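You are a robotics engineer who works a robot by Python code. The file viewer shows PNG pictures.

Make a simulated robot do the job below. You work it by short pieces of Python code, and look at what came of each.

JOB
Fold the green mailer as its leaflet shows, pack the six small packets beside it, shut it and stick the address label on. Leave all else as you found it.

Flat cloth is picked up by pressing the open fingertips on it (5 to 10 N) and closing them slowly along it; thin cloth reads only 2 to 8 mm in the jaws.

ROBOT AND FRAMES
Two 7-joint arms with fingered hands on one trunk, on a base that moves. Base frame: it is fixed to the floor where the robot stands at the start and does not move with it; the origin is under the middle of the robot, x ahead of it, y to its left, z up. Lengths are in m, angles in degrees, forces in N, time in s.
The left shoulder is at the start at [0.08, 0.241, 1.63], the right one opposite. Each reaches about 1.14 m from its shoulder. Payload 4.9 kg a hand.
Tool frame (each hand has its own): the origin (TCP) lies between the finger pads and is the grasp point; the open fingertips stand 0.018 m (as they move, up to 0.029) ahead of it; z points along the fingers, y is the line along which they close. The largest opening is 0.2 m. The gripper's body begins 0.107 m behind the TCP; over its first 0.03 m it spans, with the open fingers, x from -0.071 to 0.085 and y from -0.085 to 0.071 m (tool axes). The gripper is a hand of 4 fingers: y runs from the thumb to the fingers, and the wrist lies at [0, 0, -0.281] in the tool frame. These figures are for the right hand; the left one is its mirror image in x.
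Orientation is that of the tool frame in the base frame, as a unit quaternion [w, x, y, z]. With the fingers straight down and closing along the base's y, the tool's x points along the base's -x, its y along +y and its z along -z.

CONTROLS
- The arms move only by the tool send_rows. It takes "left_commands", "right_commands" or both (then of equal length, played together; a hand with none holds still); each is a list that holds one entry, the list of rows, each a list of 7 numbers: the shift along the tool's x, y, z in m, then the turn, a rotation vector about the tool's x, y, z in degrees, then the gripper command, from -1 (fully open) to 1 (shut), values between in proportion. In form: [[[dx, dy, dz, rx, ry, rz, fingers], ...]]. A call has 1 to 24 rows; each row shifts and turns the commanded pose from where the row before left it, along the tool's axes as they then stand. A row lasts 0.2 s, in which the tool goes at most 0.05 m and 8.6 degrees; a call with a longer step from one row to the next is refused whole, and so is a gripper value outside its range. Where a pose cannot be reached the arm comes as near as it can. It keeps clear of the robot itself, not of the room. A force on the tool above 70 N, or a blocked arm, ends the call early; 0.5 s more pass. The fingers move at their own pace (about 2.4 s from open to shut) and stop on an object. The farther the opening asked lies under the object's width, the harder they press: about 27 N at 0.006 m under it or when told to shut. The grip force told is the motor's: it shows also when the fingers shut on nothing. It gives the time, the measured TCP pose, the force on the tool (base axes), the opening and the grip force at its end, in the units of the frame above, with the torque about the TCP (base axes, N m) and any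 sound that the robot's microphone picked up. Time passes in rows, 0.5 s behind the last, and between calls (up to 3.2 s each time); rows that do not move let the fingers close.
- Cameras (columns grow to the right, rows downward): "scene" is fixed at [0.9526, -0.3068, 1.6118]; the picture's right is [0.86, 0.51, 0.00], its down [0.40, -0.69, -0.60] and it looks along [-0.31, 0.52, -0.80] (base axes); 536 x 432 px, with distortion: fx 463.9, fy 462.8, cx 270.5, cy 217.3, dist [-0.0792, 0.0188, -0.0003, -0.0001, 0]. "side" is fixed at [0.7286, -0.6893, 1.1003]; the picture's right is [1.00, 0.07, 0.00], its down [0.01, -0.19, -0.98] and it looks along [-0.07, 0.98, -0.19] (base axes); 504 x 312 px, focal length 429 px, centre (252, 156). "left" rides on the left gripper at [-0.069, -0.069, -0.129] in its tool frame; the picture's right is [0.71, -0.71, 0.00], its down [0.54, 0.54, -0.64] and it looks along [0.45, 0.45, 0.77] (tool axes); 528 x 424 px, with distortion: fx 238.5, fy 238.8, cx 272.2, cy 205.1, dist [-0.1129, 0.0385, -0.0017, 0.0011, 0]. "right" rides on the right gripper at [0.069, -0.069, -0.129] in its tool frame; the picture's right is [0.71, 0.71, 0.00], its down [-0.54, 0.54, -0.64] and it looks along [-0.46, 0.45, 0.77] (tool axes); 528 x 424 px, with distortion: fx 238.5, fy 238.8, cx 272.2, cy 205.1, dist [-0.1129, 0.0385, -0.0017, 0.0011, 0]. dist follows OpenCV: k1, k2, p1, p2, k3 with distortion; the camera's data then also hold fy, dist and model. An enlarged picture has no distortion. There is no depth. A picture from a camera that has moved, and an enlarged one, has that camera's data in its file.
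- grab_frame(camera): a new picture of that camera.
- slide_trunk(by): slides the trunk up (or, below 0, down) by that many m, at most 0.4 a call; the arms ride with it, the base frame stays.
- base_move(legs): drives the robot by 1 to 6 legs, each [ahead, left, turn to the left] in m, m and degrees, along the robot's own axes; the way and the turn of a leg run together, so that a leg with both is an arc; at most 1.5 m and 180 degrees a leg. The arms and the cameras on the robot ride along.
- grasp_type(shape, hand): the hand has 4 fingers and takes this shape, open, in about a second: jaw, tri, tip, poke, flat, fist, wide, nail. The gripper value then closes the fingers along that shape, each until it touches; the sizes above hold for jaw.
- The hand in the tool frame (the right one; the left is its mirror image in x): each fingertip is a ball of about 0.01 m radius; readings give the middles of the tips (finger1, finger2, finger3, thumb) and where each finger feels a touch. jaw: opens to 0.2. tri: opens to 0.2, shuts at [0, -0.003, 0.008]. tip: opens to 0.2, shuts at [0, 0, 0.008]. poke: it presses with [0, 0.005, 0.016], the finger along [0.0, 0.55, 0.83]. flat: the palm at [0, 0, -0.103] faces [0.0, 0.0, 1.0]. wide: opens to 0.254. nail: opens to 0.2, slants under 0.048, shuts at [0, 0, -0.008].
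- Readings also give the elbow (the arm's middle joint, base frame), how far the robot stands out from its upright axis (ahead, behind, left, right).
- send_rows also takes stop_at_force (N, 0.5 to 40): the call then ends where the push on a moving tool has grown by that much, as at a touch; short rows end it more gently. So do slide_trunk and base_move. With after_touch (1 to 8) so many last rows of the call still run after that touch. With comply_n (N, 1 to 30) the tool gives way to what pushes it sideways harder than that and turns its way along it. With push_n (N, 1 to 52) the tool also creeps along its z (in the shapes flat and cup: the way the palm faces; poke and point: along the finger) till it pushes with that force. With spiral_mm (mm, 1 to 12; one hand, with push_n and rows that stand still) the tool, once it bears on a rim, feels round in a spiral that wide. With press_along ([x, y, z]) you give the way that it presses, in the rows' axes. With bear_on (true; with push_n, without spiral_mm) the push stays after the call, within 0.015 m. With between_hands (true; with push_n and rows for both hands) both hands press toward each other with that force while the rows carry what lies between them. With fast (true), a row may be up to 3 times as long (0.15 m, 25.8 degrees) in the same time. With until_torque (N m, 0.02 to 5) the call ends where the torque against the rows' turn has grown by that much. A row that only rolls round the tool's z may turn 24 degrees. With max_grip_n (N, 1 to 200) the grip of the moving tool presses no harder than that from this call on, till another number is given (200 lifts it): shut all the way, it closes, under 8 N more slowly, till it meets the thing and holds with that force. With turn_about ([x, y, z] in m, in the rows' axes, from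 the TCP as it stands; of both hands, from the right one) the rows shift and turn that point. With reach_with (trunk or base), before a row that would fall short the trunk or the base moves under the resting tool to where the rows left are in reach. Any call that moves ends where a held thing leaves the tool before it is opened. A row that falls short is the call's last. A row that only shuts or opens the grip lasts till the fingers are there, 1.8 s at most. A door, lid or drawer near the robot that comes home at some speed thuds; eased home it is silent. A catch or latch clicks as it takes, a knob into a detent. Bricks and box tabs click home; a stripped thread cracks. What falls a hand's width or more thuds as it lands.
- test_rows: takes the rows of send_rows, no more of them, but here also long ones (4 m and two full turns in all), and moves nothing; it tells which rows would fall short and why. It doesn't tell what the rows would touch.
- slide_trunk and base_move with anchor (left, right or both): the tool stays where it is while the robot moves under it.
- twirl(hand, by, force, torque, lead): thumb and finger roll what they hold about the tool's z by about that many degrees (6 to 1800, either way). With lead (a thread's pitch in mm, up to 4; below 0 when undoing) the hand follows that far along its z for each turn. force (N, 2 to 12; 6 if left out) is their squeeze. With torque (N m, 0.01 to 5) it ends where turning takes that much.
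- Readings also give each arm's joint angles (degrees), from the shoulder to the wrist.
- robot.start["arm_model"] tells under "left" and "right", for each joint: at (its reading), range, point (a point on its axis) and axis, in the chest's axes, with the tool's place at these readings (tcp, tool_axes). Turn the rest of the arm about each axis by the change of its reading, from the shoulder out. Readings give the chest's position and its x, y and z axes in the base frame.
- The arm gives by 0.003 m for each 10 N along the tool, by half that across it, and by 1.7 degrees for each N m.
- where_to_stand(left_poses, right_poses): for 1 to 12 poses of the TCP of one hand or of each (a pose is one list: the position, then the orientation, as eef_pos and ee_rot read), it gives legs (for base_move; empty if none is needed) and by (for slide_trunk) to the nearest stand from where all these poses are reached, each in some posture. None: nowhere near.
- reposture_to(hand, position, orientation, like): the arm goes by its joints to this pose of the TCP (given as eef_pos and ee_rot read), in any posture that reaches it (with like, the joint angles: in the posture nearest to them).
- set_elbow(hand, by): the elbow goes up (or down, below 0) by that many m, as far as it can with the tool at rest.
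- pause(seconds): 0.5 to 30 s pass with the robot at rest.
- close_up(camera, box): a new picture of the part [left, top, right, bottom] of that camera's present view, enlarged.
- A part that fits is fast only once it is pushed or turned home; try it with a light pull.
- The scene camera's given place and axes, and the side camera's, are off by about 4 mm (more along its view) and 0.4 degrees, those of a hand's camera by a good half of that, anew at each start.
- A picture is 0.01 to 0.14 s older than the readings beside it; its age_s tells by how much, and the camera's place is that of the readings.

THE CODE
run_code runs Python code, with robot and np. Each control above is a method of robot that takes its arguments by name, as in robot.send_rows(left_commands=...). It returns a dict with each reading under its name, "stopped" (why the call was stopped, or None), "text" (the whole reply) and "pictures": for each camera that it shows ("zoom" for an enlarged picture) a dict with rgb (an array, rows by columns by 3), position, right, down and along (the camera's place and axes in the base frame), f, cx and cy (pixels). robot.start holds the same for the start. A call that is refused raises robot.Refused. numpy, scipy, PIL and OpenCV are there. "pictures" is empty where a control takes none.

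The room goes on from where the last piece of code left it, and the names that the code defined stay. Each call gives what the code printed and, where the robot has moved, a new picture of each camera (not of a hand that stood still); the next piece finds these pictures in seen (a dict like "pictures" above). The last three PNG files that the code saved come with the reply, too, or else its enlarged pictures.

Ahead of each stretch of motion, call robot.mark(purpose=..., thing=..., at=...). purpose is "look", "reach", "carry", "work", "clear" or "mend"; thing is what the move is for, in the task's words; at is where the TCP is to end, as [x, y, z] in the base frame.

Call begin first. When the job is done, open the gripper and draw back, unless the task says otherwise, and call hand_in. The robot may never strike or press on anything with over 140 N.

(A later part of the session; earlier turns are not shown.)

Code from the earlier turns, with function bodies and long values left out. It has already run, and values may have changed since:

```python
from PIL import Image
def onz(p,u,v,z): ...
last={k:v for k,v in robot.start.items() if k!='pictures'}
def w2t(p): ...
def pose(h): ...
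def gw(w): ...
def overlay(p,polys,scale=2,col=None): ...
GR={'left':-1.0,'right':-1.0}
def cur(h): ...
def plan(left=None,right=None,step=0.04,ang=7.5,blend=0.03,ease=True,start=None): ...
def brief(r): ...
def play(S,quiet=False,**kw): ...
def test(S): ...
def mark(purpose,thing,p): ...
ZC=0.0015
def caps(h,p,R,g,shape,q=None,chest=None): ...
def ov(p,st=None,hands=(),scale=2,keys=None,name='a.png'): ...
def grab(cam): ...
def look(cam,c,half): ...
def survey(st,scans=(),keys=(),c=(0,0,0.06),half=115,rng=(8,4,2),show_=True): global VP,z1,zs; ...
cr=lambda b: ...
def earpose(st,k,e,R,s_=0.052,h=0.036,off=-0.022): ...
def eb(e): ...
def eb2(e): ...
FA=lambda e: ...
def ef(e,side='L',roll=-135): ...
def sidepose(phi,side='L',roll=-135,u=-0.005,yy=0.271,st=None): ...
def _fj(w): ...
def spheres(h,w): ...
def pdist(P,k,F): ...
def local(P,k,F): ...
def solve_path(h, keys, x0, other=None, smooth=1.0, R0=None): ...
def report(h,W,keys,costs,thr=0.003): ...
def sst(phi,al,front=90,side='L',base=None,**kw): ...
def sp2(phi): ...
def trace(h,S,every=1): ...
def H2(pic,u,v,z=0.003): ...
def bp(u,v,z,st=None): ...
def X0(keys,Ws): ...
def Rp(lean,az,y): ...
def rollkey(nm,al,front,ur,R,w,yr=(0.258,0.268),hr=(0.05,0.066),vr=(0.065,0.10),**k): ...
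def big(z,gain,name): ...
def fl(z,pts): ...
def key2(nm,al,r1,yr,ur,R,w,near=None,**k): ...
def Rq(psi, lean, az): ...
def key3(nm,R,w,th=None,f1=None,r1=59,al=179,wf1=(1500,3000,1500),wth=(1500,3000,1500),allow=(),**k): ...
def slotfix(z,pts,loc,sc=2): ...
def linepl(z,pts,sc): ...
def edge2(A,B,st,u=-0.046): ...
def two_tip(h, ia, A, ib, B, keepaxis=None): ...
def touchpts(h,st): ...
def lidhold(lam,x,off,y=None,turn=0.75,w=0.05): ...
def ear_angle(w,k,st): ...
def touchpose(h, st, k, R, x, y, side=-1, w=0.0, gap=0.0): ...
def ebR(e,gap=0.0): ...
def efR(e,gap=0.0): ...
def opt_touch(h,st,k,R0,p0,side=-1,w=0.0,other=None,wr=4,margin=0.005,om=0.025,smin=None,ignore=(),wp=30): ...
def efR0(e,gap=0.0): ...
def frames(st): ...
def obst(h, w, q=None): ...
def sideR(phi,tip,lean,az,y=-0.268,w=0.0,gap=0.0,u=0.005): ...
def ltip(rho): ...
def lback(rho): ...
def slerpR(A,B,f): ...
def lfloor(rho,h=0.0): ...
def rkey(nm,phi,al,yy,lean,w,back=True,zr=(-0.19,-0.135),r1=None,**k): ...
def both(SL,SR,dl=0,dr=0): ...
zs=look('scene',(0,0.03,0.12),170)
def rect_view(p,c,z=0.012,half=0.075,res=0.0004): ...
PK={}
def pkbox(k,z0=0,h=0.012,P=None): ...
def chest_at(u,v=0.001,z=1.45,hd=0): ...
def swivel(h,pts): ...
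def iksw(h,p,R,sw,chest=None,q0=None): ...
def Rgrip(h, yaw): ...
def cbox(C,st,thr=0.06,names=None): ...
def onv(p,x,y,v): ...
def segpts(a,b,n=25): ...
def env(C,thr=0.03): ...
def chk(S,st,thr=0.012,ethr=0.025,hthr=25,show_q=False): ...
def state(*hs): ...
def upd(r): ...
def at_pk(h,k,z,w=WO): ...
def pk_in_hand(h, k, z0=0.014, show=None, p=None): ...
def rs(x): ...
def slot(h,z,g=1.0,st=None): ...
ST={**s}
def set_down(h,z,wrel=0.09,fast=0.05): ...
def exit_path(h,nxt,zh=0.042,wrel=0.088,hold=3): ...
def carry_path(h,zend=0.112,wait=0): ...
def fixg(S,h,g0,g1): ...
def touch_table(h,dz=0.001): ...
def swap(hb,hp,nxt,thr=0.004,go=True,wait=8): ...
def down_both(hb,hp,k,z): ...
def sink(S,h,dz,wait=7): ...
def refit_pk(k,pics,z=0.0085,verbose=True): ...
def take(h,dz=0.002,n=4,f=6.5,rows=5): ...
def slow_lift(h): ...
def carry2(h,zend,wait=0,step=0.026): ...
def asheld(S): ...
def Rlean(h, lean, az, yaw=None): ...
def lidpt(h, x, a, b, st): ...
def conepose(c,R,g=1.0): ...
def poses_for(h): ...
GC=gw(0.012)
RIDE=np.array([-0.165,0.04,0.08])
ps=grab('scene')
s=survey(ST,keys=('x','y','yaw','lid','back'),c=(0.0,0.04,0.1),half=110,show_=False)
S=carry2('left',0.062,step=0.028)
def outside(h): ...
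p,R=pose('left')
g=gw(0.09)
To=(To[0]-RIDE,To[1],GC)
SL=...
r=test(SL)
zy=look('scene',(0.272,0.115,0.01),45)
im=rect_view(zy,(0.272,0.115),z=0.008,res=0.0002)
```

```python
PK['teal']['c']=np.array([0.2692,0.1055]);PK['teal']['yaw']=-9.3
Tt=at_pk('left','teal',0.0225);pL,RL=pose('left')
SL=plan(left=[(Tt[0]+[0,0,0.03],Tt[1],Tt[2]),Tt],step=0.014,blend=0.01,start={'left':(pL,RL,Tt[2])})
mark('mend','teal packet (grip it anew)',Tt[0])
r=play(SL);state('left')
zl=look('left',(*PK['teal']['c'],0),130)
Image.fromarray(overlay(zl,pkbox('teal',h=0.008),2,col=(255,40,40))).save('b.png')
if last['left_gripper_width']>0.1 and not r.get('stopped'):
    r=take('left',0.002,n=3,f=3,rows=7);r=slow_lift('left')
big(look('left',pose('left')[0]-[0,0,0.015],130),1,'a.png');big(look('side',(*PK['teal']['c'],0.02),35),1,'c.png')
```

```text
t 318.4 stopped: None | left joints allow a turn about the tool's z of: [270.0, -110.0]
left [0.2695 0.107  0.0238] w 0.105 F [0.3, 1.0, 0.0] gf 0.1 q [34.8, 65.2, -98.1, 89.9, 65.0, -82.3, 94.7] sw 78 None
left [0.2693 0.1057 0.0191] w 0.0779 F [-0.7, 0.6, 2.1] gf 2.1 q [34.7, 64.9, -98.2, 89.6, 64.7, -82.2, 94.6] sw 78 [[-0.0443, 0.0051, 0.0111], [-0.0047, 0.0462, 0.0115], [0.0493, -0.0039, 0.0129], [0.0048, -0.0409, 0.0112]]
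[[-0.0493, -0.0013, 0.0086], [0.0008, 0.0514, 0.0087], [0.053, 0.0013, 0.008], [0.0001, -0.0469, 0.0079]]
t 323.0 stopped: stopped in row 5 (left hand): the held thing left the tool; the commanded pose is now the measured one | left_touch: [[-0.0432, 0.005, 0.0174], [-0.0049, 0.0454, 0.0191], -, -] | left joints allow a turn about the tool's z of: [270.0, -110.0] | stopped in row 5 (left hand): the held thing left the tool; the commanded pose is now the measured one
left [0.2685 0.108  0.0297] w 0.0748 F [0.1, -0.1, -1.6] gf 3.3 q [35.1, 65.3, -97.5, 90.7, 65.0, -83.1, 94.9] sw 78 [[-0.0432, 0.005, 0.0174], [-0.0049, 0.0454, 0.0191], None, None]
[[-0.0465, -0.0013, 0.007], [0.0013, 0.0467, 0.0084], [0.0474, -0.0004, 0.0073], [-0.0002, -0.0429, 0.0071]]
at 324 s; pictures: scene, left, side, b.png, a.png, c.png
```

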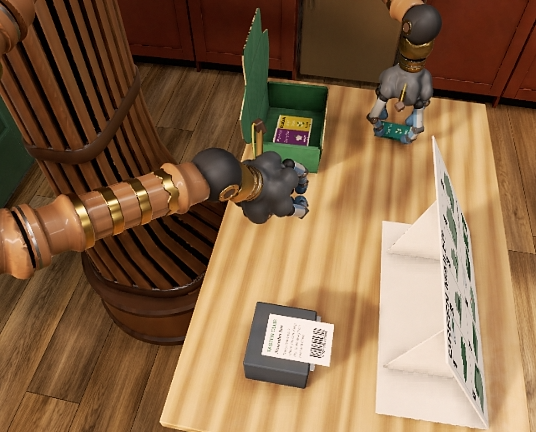

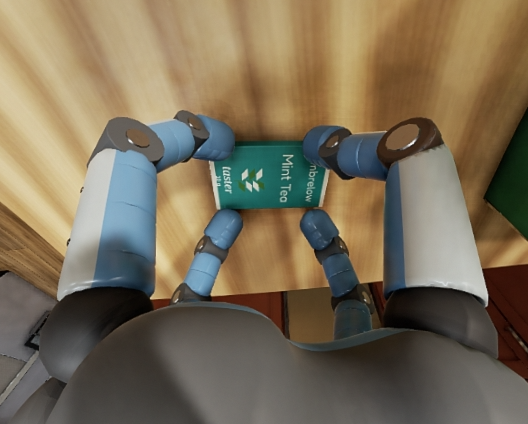

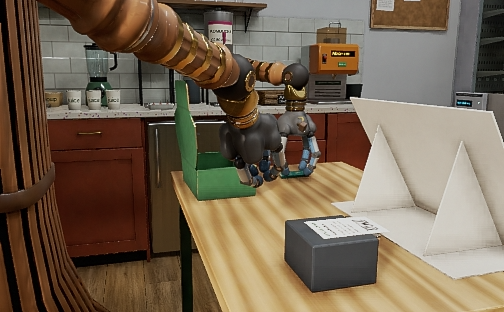

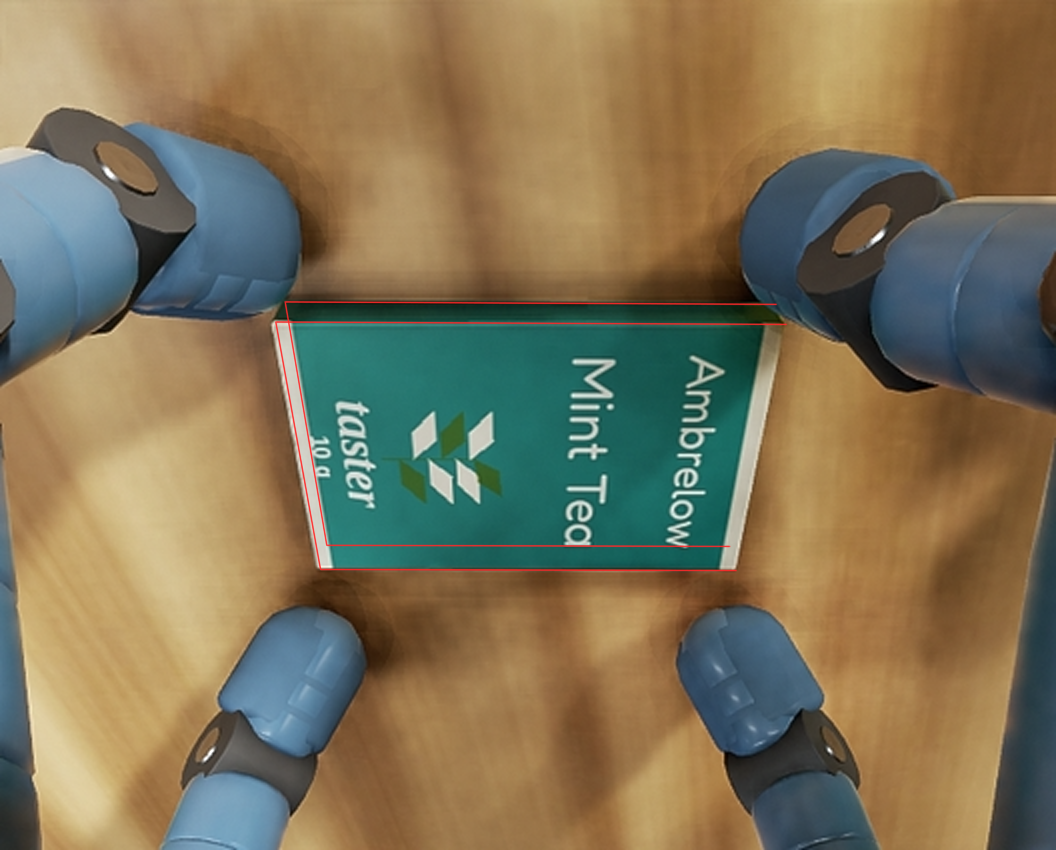

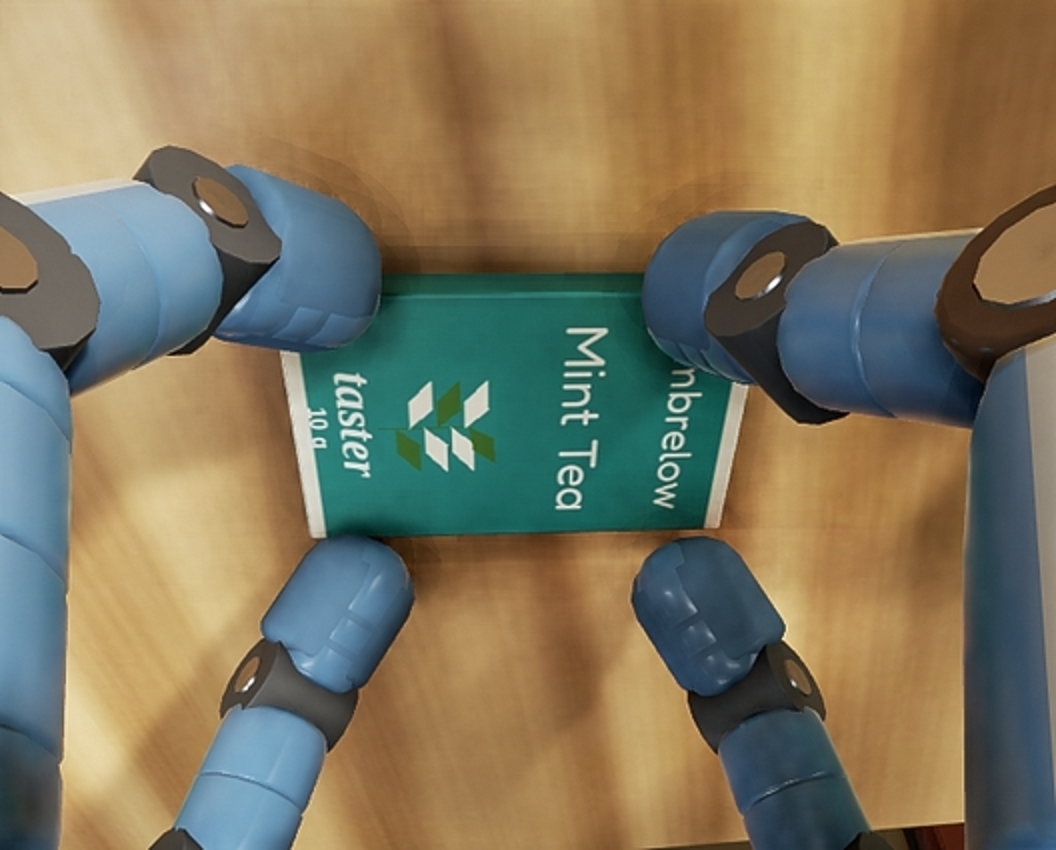

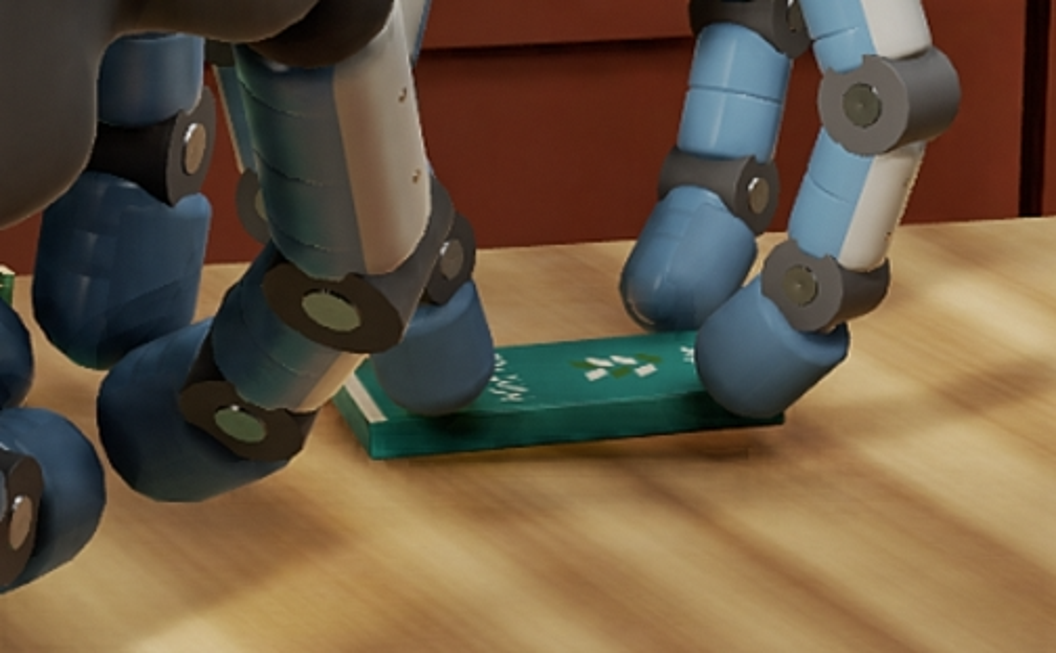

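```python
p,R=pose('left');T=at_pk('left','teal',0.0225)
S={'left':[(p,R,1.0),(p-[0,0,0.003],R,1.0),(p-[0,0,0.005],R,T[2]),(p-[0,0,0.005],R,T[2]),(p-[0,0,0.005],R,T[2]),T]}
r=play(S);state('left')
zl=look('left',(*PK['teal']['c'],0),130)
Image.fromarray(overlay(zl,pkbox('teal',h=0.008),2,col=(255,40,40))).save('b.png');print(last['left_fingertips'])
```

```text
t 327.3 stopped: None | left joints allow a turn about the tool's z of: [270.0, -110.0]
left [0.2697 0.104  0.0218] w 0.1056 F [-0.4, 0.4, 0.2] gf 0.0 q [34.6, 64.8, -97.7, 89.8, 64.7, -82.7, 94.2] sw 78 None
[[-0.0616, 0.0004, 0.0077], [0.0003, 0.0632, 0.008], [0.0625, -0.0001, 0.0082], [0.0003, -0.0634, 0.0084]]
at 327 s; pictures: scene, left, side, b.png
```

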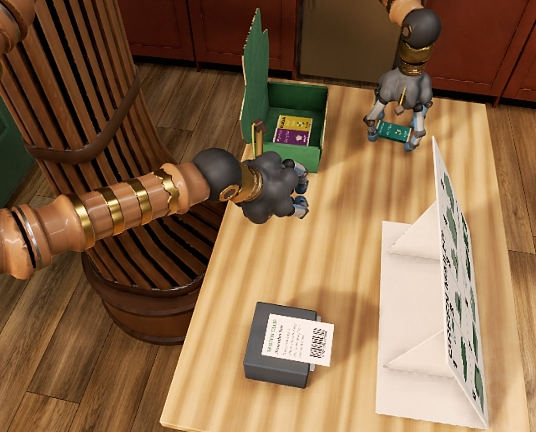

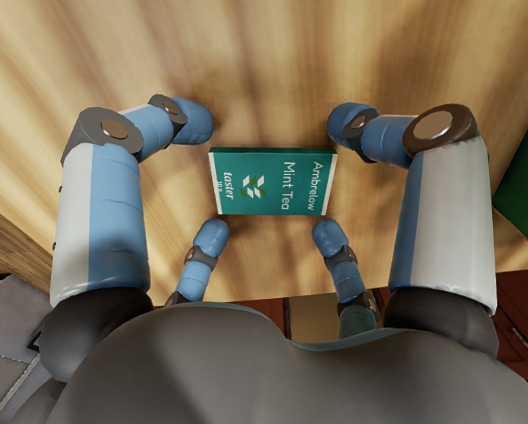

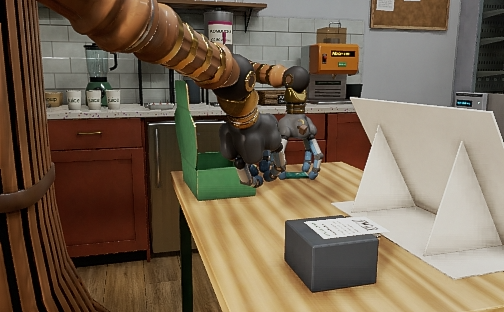

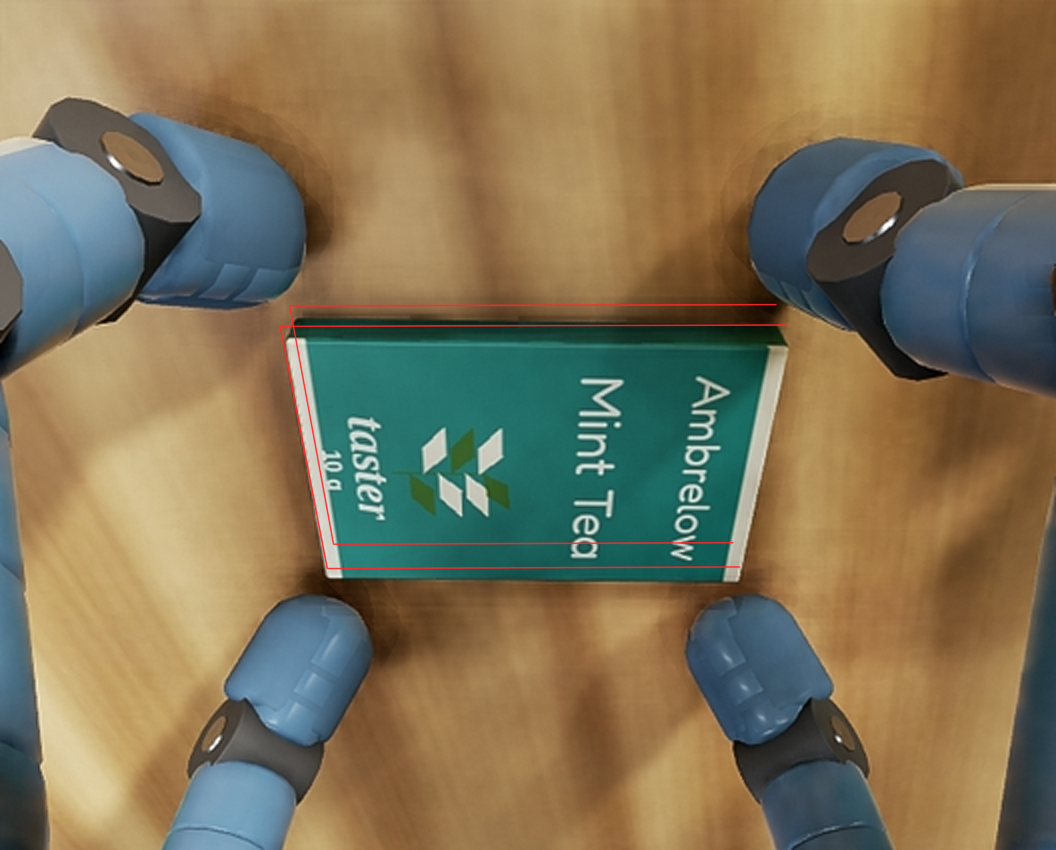

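```python
p,R=pose('left');g=GR['left'];d=R.T@np.array([0.0,0.004,-0.001])
r=upd(robot.send_rows(left_commands=[[[*map(float,d),0,0,0,g]]+[[0,0,0,0,0,0,g]]*2+[[0,0,0,0,0,0,1]]*6],push_n=5,max_grip_n=11));GR['left']=1.0;state('left');print(last['left_fingertips'])
r=slow_lift('left')
big(look('left',pose('left')[0]-[0,0,0.015],130),1,'a.png');big(look('side',(*PK['teal']['c'],0.02),35),1,'c.png')
```

```text
left [0.2694 0.1072 0.022 ] w 0.0758 F [0.1, 0.7, 7.6] gf 9.8 q [34.9, 64.6, -97.6, 89.6, 64.6, -82.7, 93.6] sw 77 [[-0.0416, 0.0021, 0.0151], [-0.0006, 0.0401, 0.0147], [0.0437, -0.0025, 0.0152], [0.003, -0.0397, 0.0126]]
[[-0.0445, -0.0031, 0.0063], [0.0034, 0.0429, 0.0056], [0.0473, 0.0028, 0.0056], [-0.0001, -0.0431, 0.007]]
t 332.3 stopped: None | left_touch: [[-0.041, 0.0021, 0.0169], [-0.0016, 0.0396, 0.0166], [0.0427, -0.002, 0.0173], [0.0056, -0.0422, 0.0173]] | left joints allow a turn about the tool's z of: [270.0, -110.0]
left [0.2697 0.1083 0.0328] w 0.0742 F [0.0, -1.0, 0.1] gf 11.2 q [35.1, 65.1, -96.9, 90.6, 64.8, -83.7, 94.0] sw 77 [[-0.041, 0.0021, 0.0169], [-0.0016, 0.0396, 0.0166], [0.0427, -0.002, 0.0173], [0.0056, -0.0422, 0.0173]]
[[-0.0443, -0.0038, 0.006], [0.0044, 0.0421, 0.0062], [0.0459, 0.0035, 0.0059], [0.0001, -0.0415, 0.0061]]
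at 332 s; pictures: scene, left, side, a.png, c.png
```

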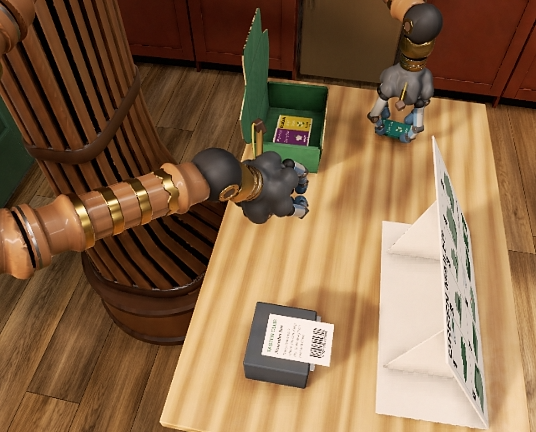

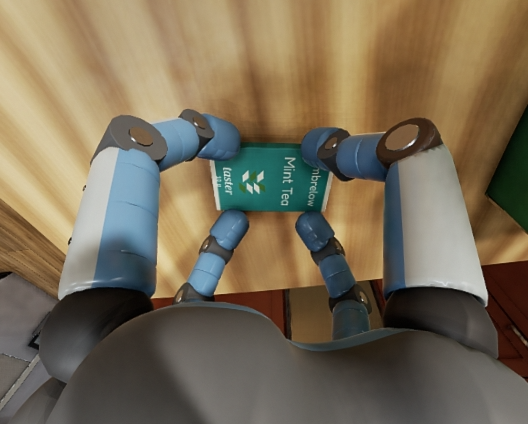

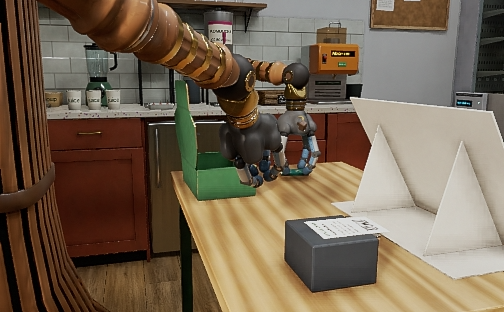

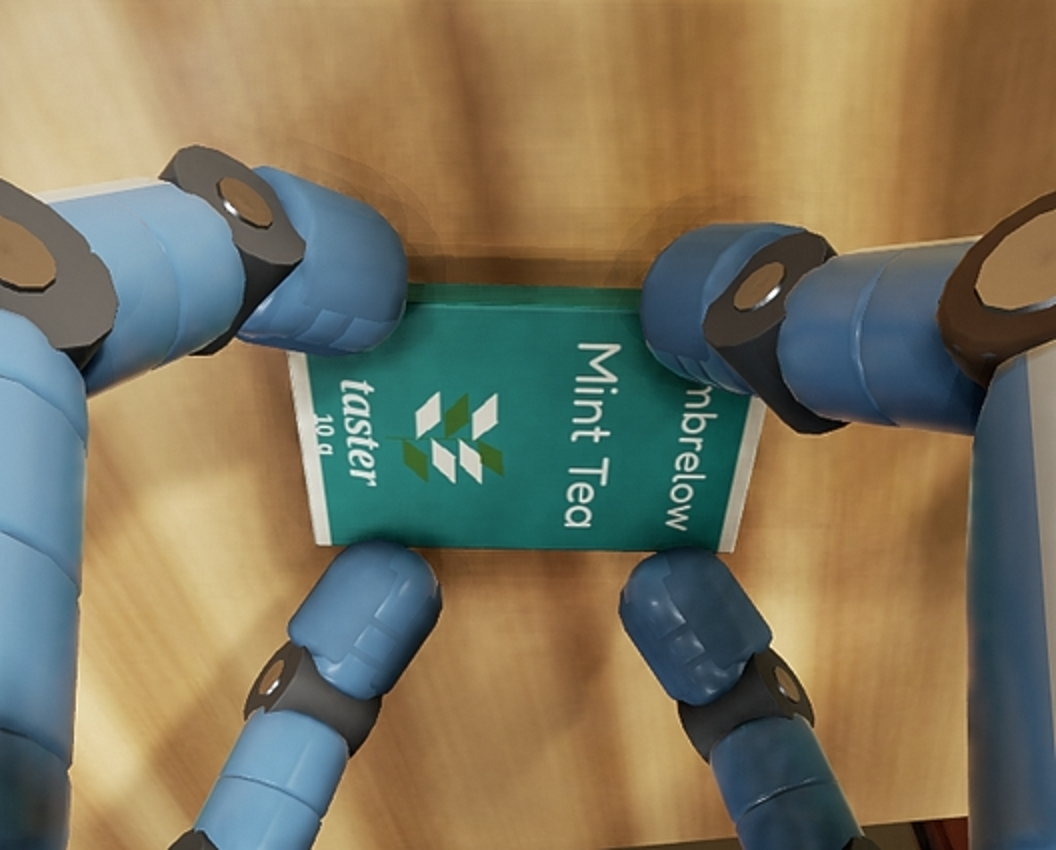

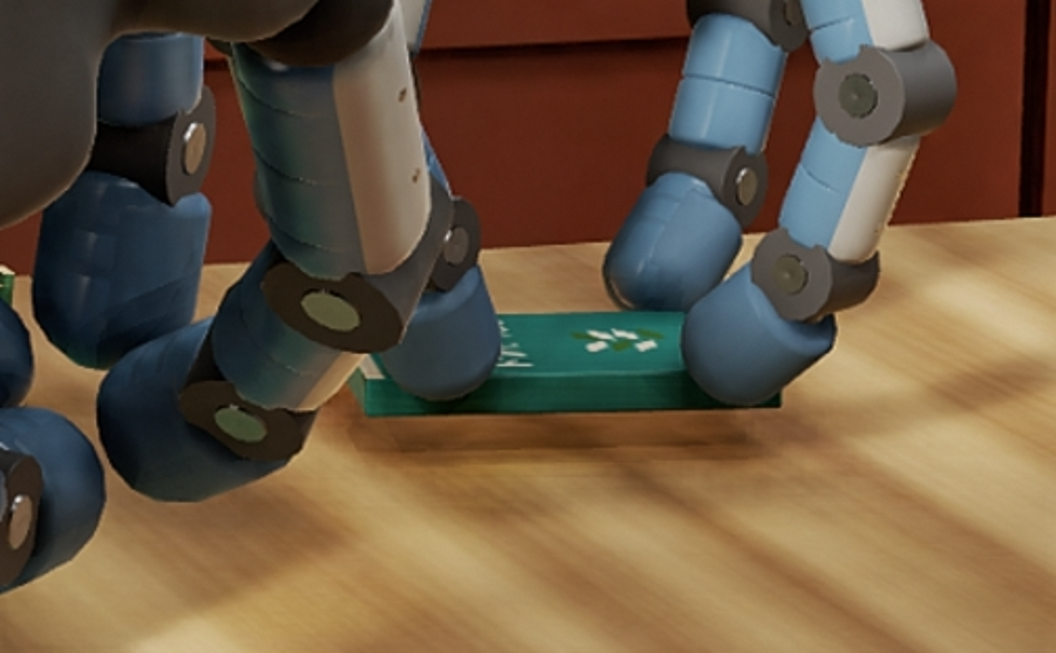

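```python
p,R=pose('left');T=slot('left',0.122)
S=plan(left=[(np.array([0.175,0.095,0.12]),slerpR(R,T[1],0.5),1.0),(T[0]+[0.002,0,0.004],T[1],1.0),slot('left',0.095),slot('left',0.06)],step=0.026,blend=0.028)
print(len(S['left']));chk(asheld(S),ST,thr=0.009,hthr=40)
for w in S['left']:print(w[0].round(3),end='')
mark('carry','teal packet',slot('left',0.051)[0])
r=play(S);state('left')
if not r.get('stopped'):
    r=play(plan(left=[slot('left',0.0505)],step=0.008,ease=False),stop_at_force=2.5,quiet=True);state('left')
big(look('left',pose('left')[0]-[0,0,0.015],200),1.3,'a.png')
```

```text
16
15 ('left', 'q', [46, 59, -110, 129, 54, -95, 134], 'sw', 70)
[0.27  0.108 0.033][0.261 0.107 0.041][0.243 0.104 0.058][0.224 0.102 0.075][0.206 0.099 0.091][0.188 0.097 0.107][0.166 0.094 0.118][0.141 0.09  0.121][0.117 0.087 0.122][0.092 0.084 0.123][0.068 0.08  0.124][0.043 0.077 0.125][0.02  0.074 0.119][0.011 0.072 0.097][0.01  0.072 0.072][0.01  0.072 0.06 ]t 335.8 stopped: None | left_touch: [[-0.0427, 0.0014, 0.0167], [-0.0005, 0.04, 0.0166], [0.0434, -0.002, 0.0181], [0.005, -0.0418, 0.0166]] | left joints allow a turn about the tool's z of: [340.0, -50.0]
left [0.0112 0.0719 0.0603] w 0.0742 F [0.0, 0.1, -0.1] gf 11.2 q [46.2, 59.3, -110.8, 129.5, 53.6, -95.0, 135.0] sw 70 [[-0.0427, 0.0014, 0.0167], [-0.0005, 0.04, 0.0166], [0.0434, -0.002, 0.0181], [0.005, -0.0418, 0.0166]]
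left [0.01   0.0723 0.0483] w 0.0742 F [-0.1, -0.6, -0.3] gf 11.4 q [46.6, 58.7, -112.0, 128.8, 52.5, -94.2, 134.5] sw 70 [[-0.0424, 0.0016, 0.0166], [-0.0014, 0.0401, 0.017], [0.0422, -0.0017, 0.0165], [0.0047, -0.0418, 0.0172]]
at 337 s; pictures: scene, left, side, a.png
```

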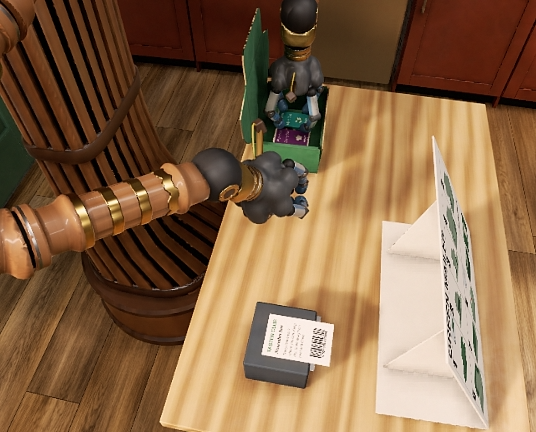

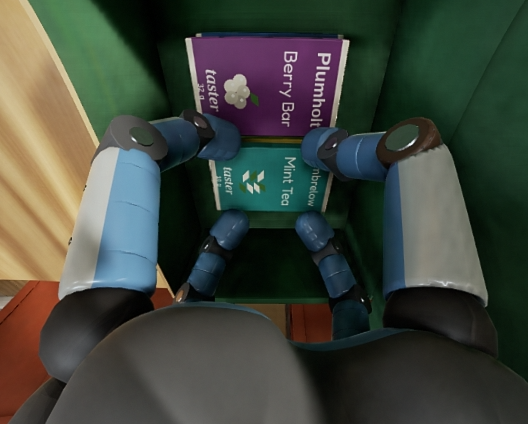

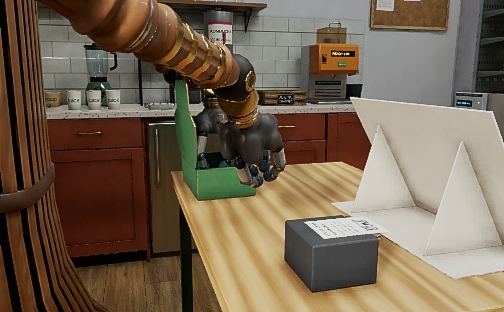

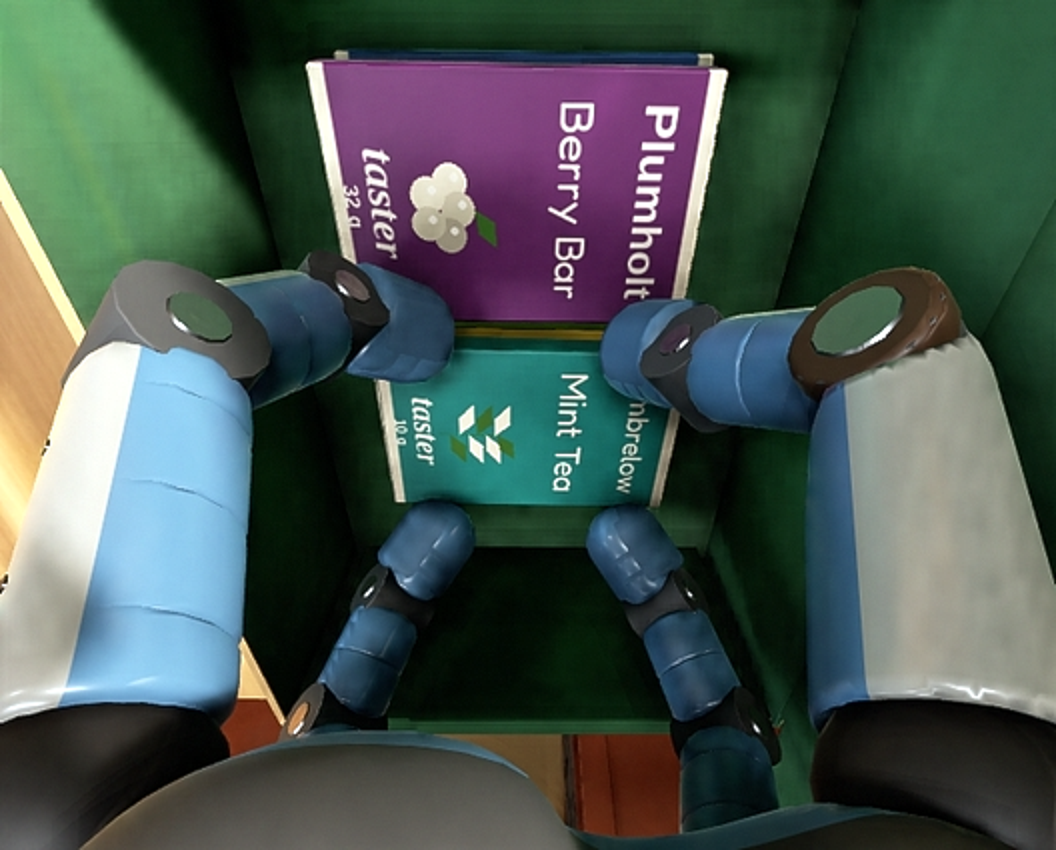

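```python
p,R=pose('left');g=gw(0.09);To=outside('left');To=(To[0]-RIDE,To[1],GC)
SL=plan(left=[(np.array([p[0]+0.004,p[1],0.12]),R,g),(np.array([0.045,0.17,0.128]),slerpR(R,To[1],0.25),gw(0.06)),To],step=0.035,blend=0.015,start={'left':(p+[0,0,0.002],R,g)})
SL['left']=[(p,R,1.0)]+[(p+[0,0,0.002],R,g)]*4+[(a,b,(g if a[2]<0.115 and a[1]<0.1 else GC)) for a,b,c in SL['left'][1:]]
chk({'left':[(a,b,(g if a[1]<0.16 else c)) for a,b,c in SL['left']]},ST,thr=0.007)
mark('clear','teal packet',To[0])
r=play(SL);state()
s=survey(ST,keys=('x','y','yaw','lid','back'),c=(0.0,0.04,0.08),half=90,show_=False);big(zs,1.2,'a.png')
```

```text
14 ('left', 'q', [105, 68, -126, 137, 60, -43, 83], 'sw', 84)
t 340.5 stopped: None | left joints allow a turn about the tool's z of: [350.0, -90.0]
left [0.033  0.2474 0.1016] w 0.0112 F [-0.5, 0.2, 0.1] gf 0.1 q [99.9, 75.5, -128.9, 137.3, 56.9, -34.8, 90.9] sw 93 None
right [ 0.0552 -0.2383  0.1057] w 0.0123 F [0.3, 1.0, -0.3] gf 0.1 q [93.8, 77.0, -126.3, 134.2, 64.0, -33.9, 85.8] sw 95 None
{'x': 11.8, 'y': 42.4, 'yaw': 2.4, 'lid': -1.1, 'back': 86.6} n 1180 med 0.85
at 341 s; pictures: scene, left, side, a.png
```

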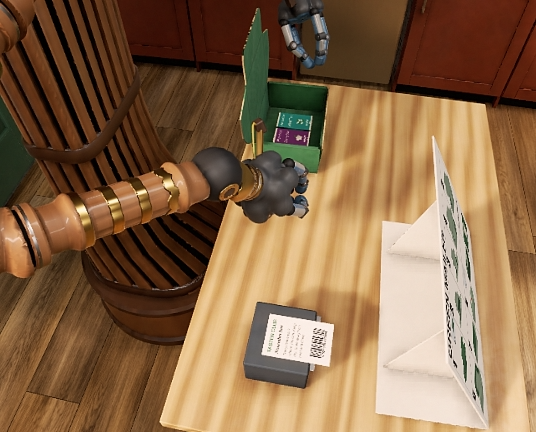

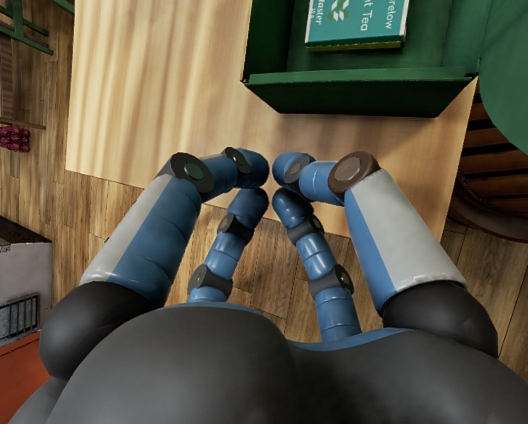

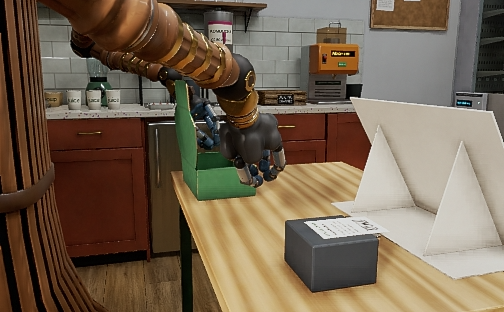

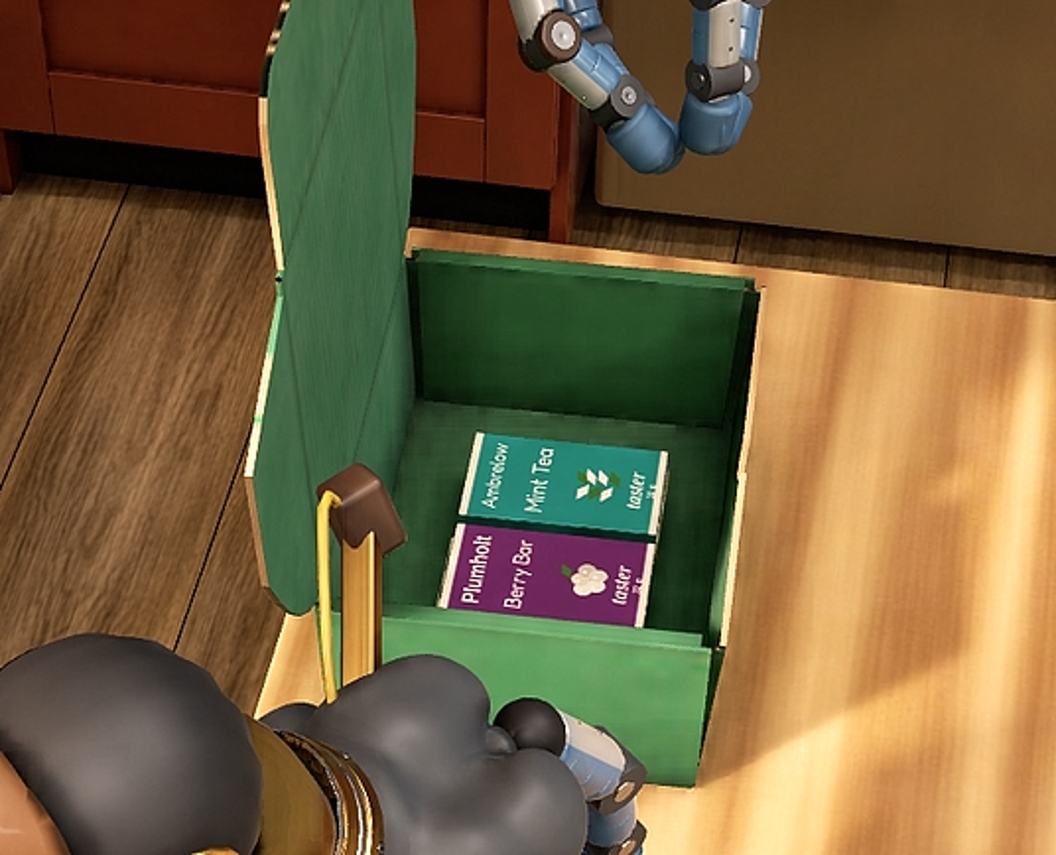

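```python
ST.update(x=0.0117,y=0.0418,yaw=2.4,lid=-1.0,back=86.6)
for h in('left','right'):
    w=cur(h)
    for t in np.linspace(0,1,8):
        d=np.array([0,0,0.08])+t*RIDE*[1,1,0];cb=cbox(caps(h,w[0]+d,w[1],GC,'jaw'),ST,0.03);print({k:cb[k] for k in sorted(cb,key=cb.get)[:1]},end='; ')
    print()
mark('reach',"mailer lid's dust flaps",outside('right')[0])
r=upd(robot.slide_trunk(by=0.08));brief(r)
r=upd(robot.base_move(legs=[[-0.165,0.04,0]]));brief(r);state();print(w2t(last['chest position']))
s=survey(ST,keys=('x','y','yaw','lid','back','dL','dR','tuck'),c=(-0.02,0.04,0.14),half=130)
```

```text
{}; {}; {'thp:dL': 25}; {'thm:dL': 20}; {'thm:dL': 22}; {}; {}; {}; 
{}; {}; {}; {}; {}; {}; {}; {}; 
t 342.1 stopped: None | 
t 343.4 stopped: None | 
left [-0.137   0.2878  0.1844] w 0.0112 F [-1.8, -0.4, 0.1] gf 0.0 q [99.7, 75.6, -129.0, 137.2, 56.6, -34.5, 91.3] sw 93 None
right [-0.1167 -0.1962  0.1876] w 0.0123 F [-0.9, -0.7, 0.0] gf 0.0 q [93.8, 76.9, -126.3, 134.1, 63.9, -33.9, 85.8] sw 94 None
[-0.5843  0.0406  0.6483]
{'x': 11.4, 'y': 42.4, 'yaw': 2.1, 'lid': -0.7, 'back': 86.1, 'dL': 0.4, 'dR': -1.2, 'tuck': 1.0} n 1688 med 0.72
at 343 s; pictures: scene, right, left, side, a.png
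```

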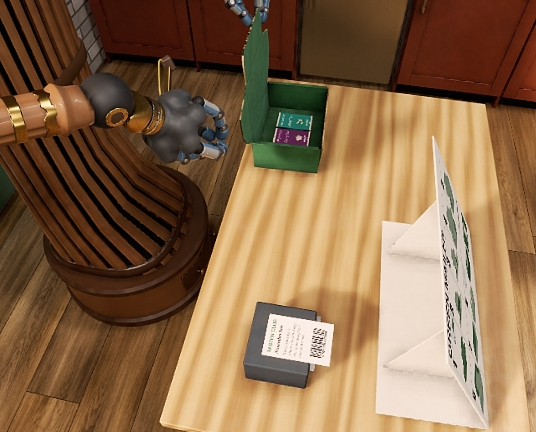

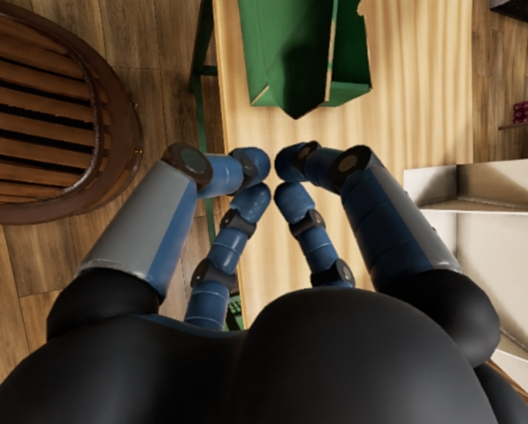

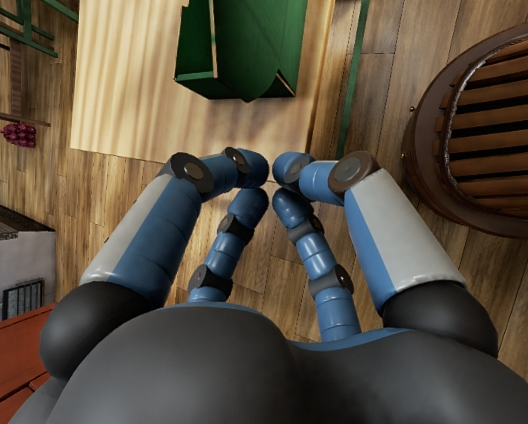

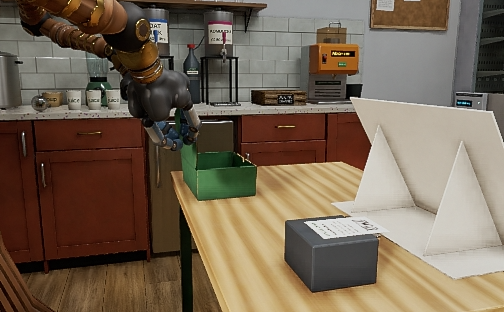

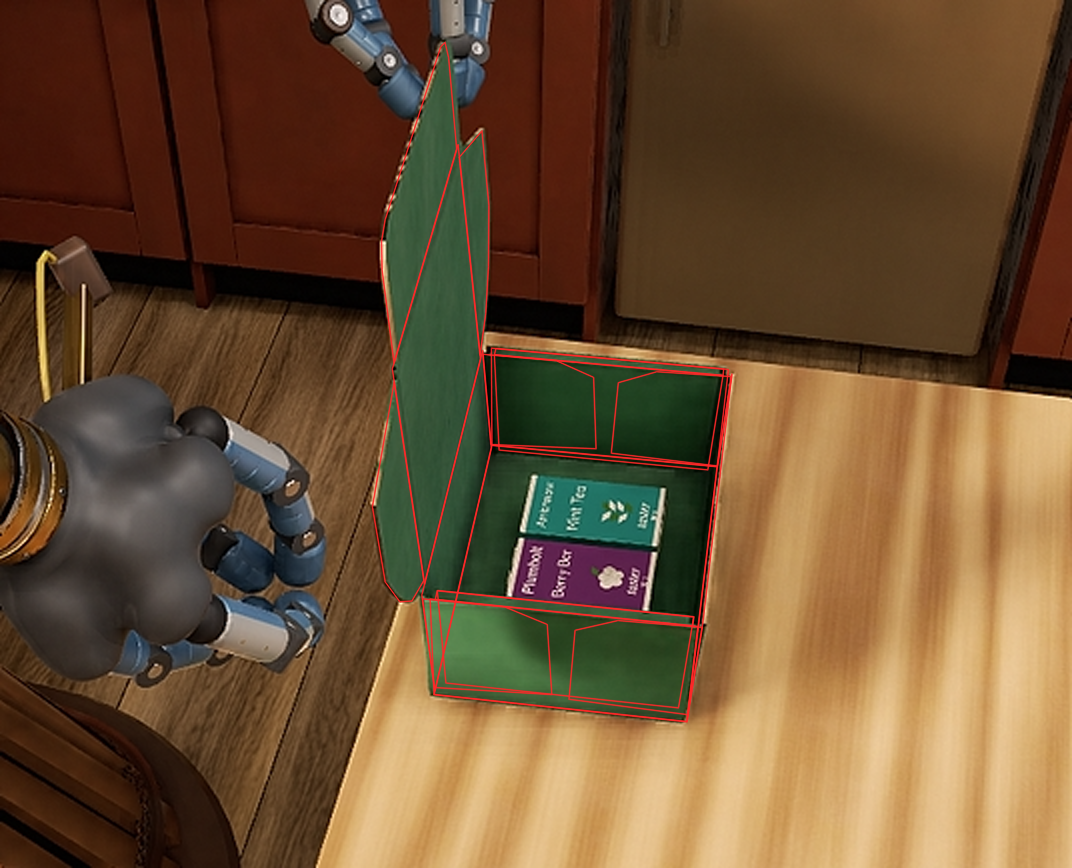

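```python
ST={**s};ST['y']-=0.0005
def f1pose(h,c,R,w=0.012): return (c-R@np.array([(0.01+w/2)*(1 if h=='right' else -1),0,0.008]),R,gw(w))
def flap_state(st,f1s,r=0.0115):
    # flap angles implied by the finger-1 centres for the lid pose in st
    F=frames(st);o={**st}
    for h,k in(('left','dL'),('right','dR')):
        q=local(f1s[h],'lid',F);a=abs(q[1])-0.106;b=q[2]-ZC;o[k]=max(0,float(np.degrees(np.arctan2(b,a)+np.arcsin(min(1,r/np.hypot(a,b))))))
    return o
PATH=[((0.1,0.058,-0.022),(42,125)),((0.1,0.057,0.012),(42,122)),((0.1,0.045,0.04),(42,115)),((0.1,0.025,0.056),(42,106)),((0.1,0.007,0.056),(42,98))]
WP={h:[f1pose(h,lidpt(h,*c,ST),Rlean(h,*R)) for c,R in PATH] for h in('left','right')}
for i,(c,R) in enumerate(PATH):
  for dl in(0,12):
    st={**ST,'lid':ST['lid']+(dl if i else 0)};st=flap_state(st,{h:lidpt(h,*c,ST) for h in WP})
    cb=cbox(caps('left',*WP['left'][i],'jaw'),st,0.012);print(i,dl,round(st['dL']),{k:cb[k] for k in sorted(cb,key=cb.get)[:7]})
S=plan(left=WP['left'][:3],right=WP['right'][:3],step=0.014,blend=0.008);print(len(S['left']));chk(S,ST,thr=-1);r=test(S)
for a,b in zip(S['left'],S['right']):
    F=frames(ST);o=[]
    for h,w in(('left',a),('right',b)):
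        q=local(w[0]+w[1]@np.array([0.016*(1 if h=='right' else -1),0,0.008]),'lid',F);o.append((round((abs(q[1])-0.106)*1000),round((q[2]-ZC)*1000)))
    print(o,end=' ')
```

```text
0 0 0 {'f1m:dL': 1, 'f1d:dL': 2, 'f2d:dL': 7, 'f2t:dL': 10, 'f1t:dL': 11}
0 12 0 {'f1m:dL': 1, 'f1d:dL': 2, 'f2d:dL': 7, 'f2t:dL': 10, 'f1t:dL': 11}
1 0 23 {'f1d:dL': -9, 'f1m:dL': -8, 'f1t:dL': 0, 'f2d:dL': 5, 'f2t:dL': 6}
1 12 2 {'f1m:dL': -4, 'f1d:dL': -4, 'f2d:dL': -3, 'f2t:dL': -2, 'f1t:dL': 0}
2 0 53 {'f1d:dL': -7, 'f1m:dL': -6, 'f1t:dL': 0, 'thd:dL': 11, 'tht:dL': 12}
2 12 36 {'f1d:dL': -5, 'f1m:dL': -3, 'f1t:dL': 0, 'f2d:dL': 6, 'f2t:dL': 7}
3 0 77 {'f1d:dL': -4, 'f1m:dL': -3, 'f1t:dL': 0, 'thd:dL': 2, 'thm:dL': 4, 'tht:dL': 4}
3 12 69 {'f1d:dL': -3, 'f1m:dL': -1, 'f1t:dL': 0, 'thd:dL': 5, 'tht:dL': 6, 'thm:lid': 9, 'thd:lid': 9}
4 0 95 {'thm:dL': -7, 'thd:dL': -6, 'f1d:dL': -2, 'tht:dL': -2, 'f1m:dL': 0, 'f1t:dL': 0, 'thm:lid': 3}
4 12 98 {'thd:lid': -8, 'thd:dL': -8, 'thm:lid': -5, 'thm:dL': -5, 'tht:dL': -4, 'f1d:dL': -2, 'f1t:dL': 0}
12
11 ('left', 'q', [82, 67, -118, 127, 65, -42, 95], 'sw', 82) ('right', 'q', [78, 71, -118, 123, 73, -39, 89], 'sw', 87)
every row is in reach
left fingertips at the last pose, as now bent (base frame): [[0.454, 0.615, 0.961], [0.449, 0.632, 0.948], [0.43, 0.622, 0.941], [0.435, 0.604, 0.954]]
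right fingertips at the last pose, as now bent (base frame): [[0.566, 0.332, 0.961], [0.574, 0.316, 0.947], [0.554, 0.311, 0.941], [0.545, 0.326, 0.954]]
[(133, -36), (115, -34)] [(126, -35), (109, -32)] [(113, -32), (97, -30)] [(99, -30), (86, -28)] [(86, -27), (74, -25)] [(72, -25), (63, -23)] [(60, -20), (58, -12)] [(58, -6), (57, 0)] [(57, 8), (56, 12)] [(53, 21), (52, 23)] [(48, 34), (47, 34)] [(45, 40), (45, 40)]
at 343 s; pictures: scene, side
```

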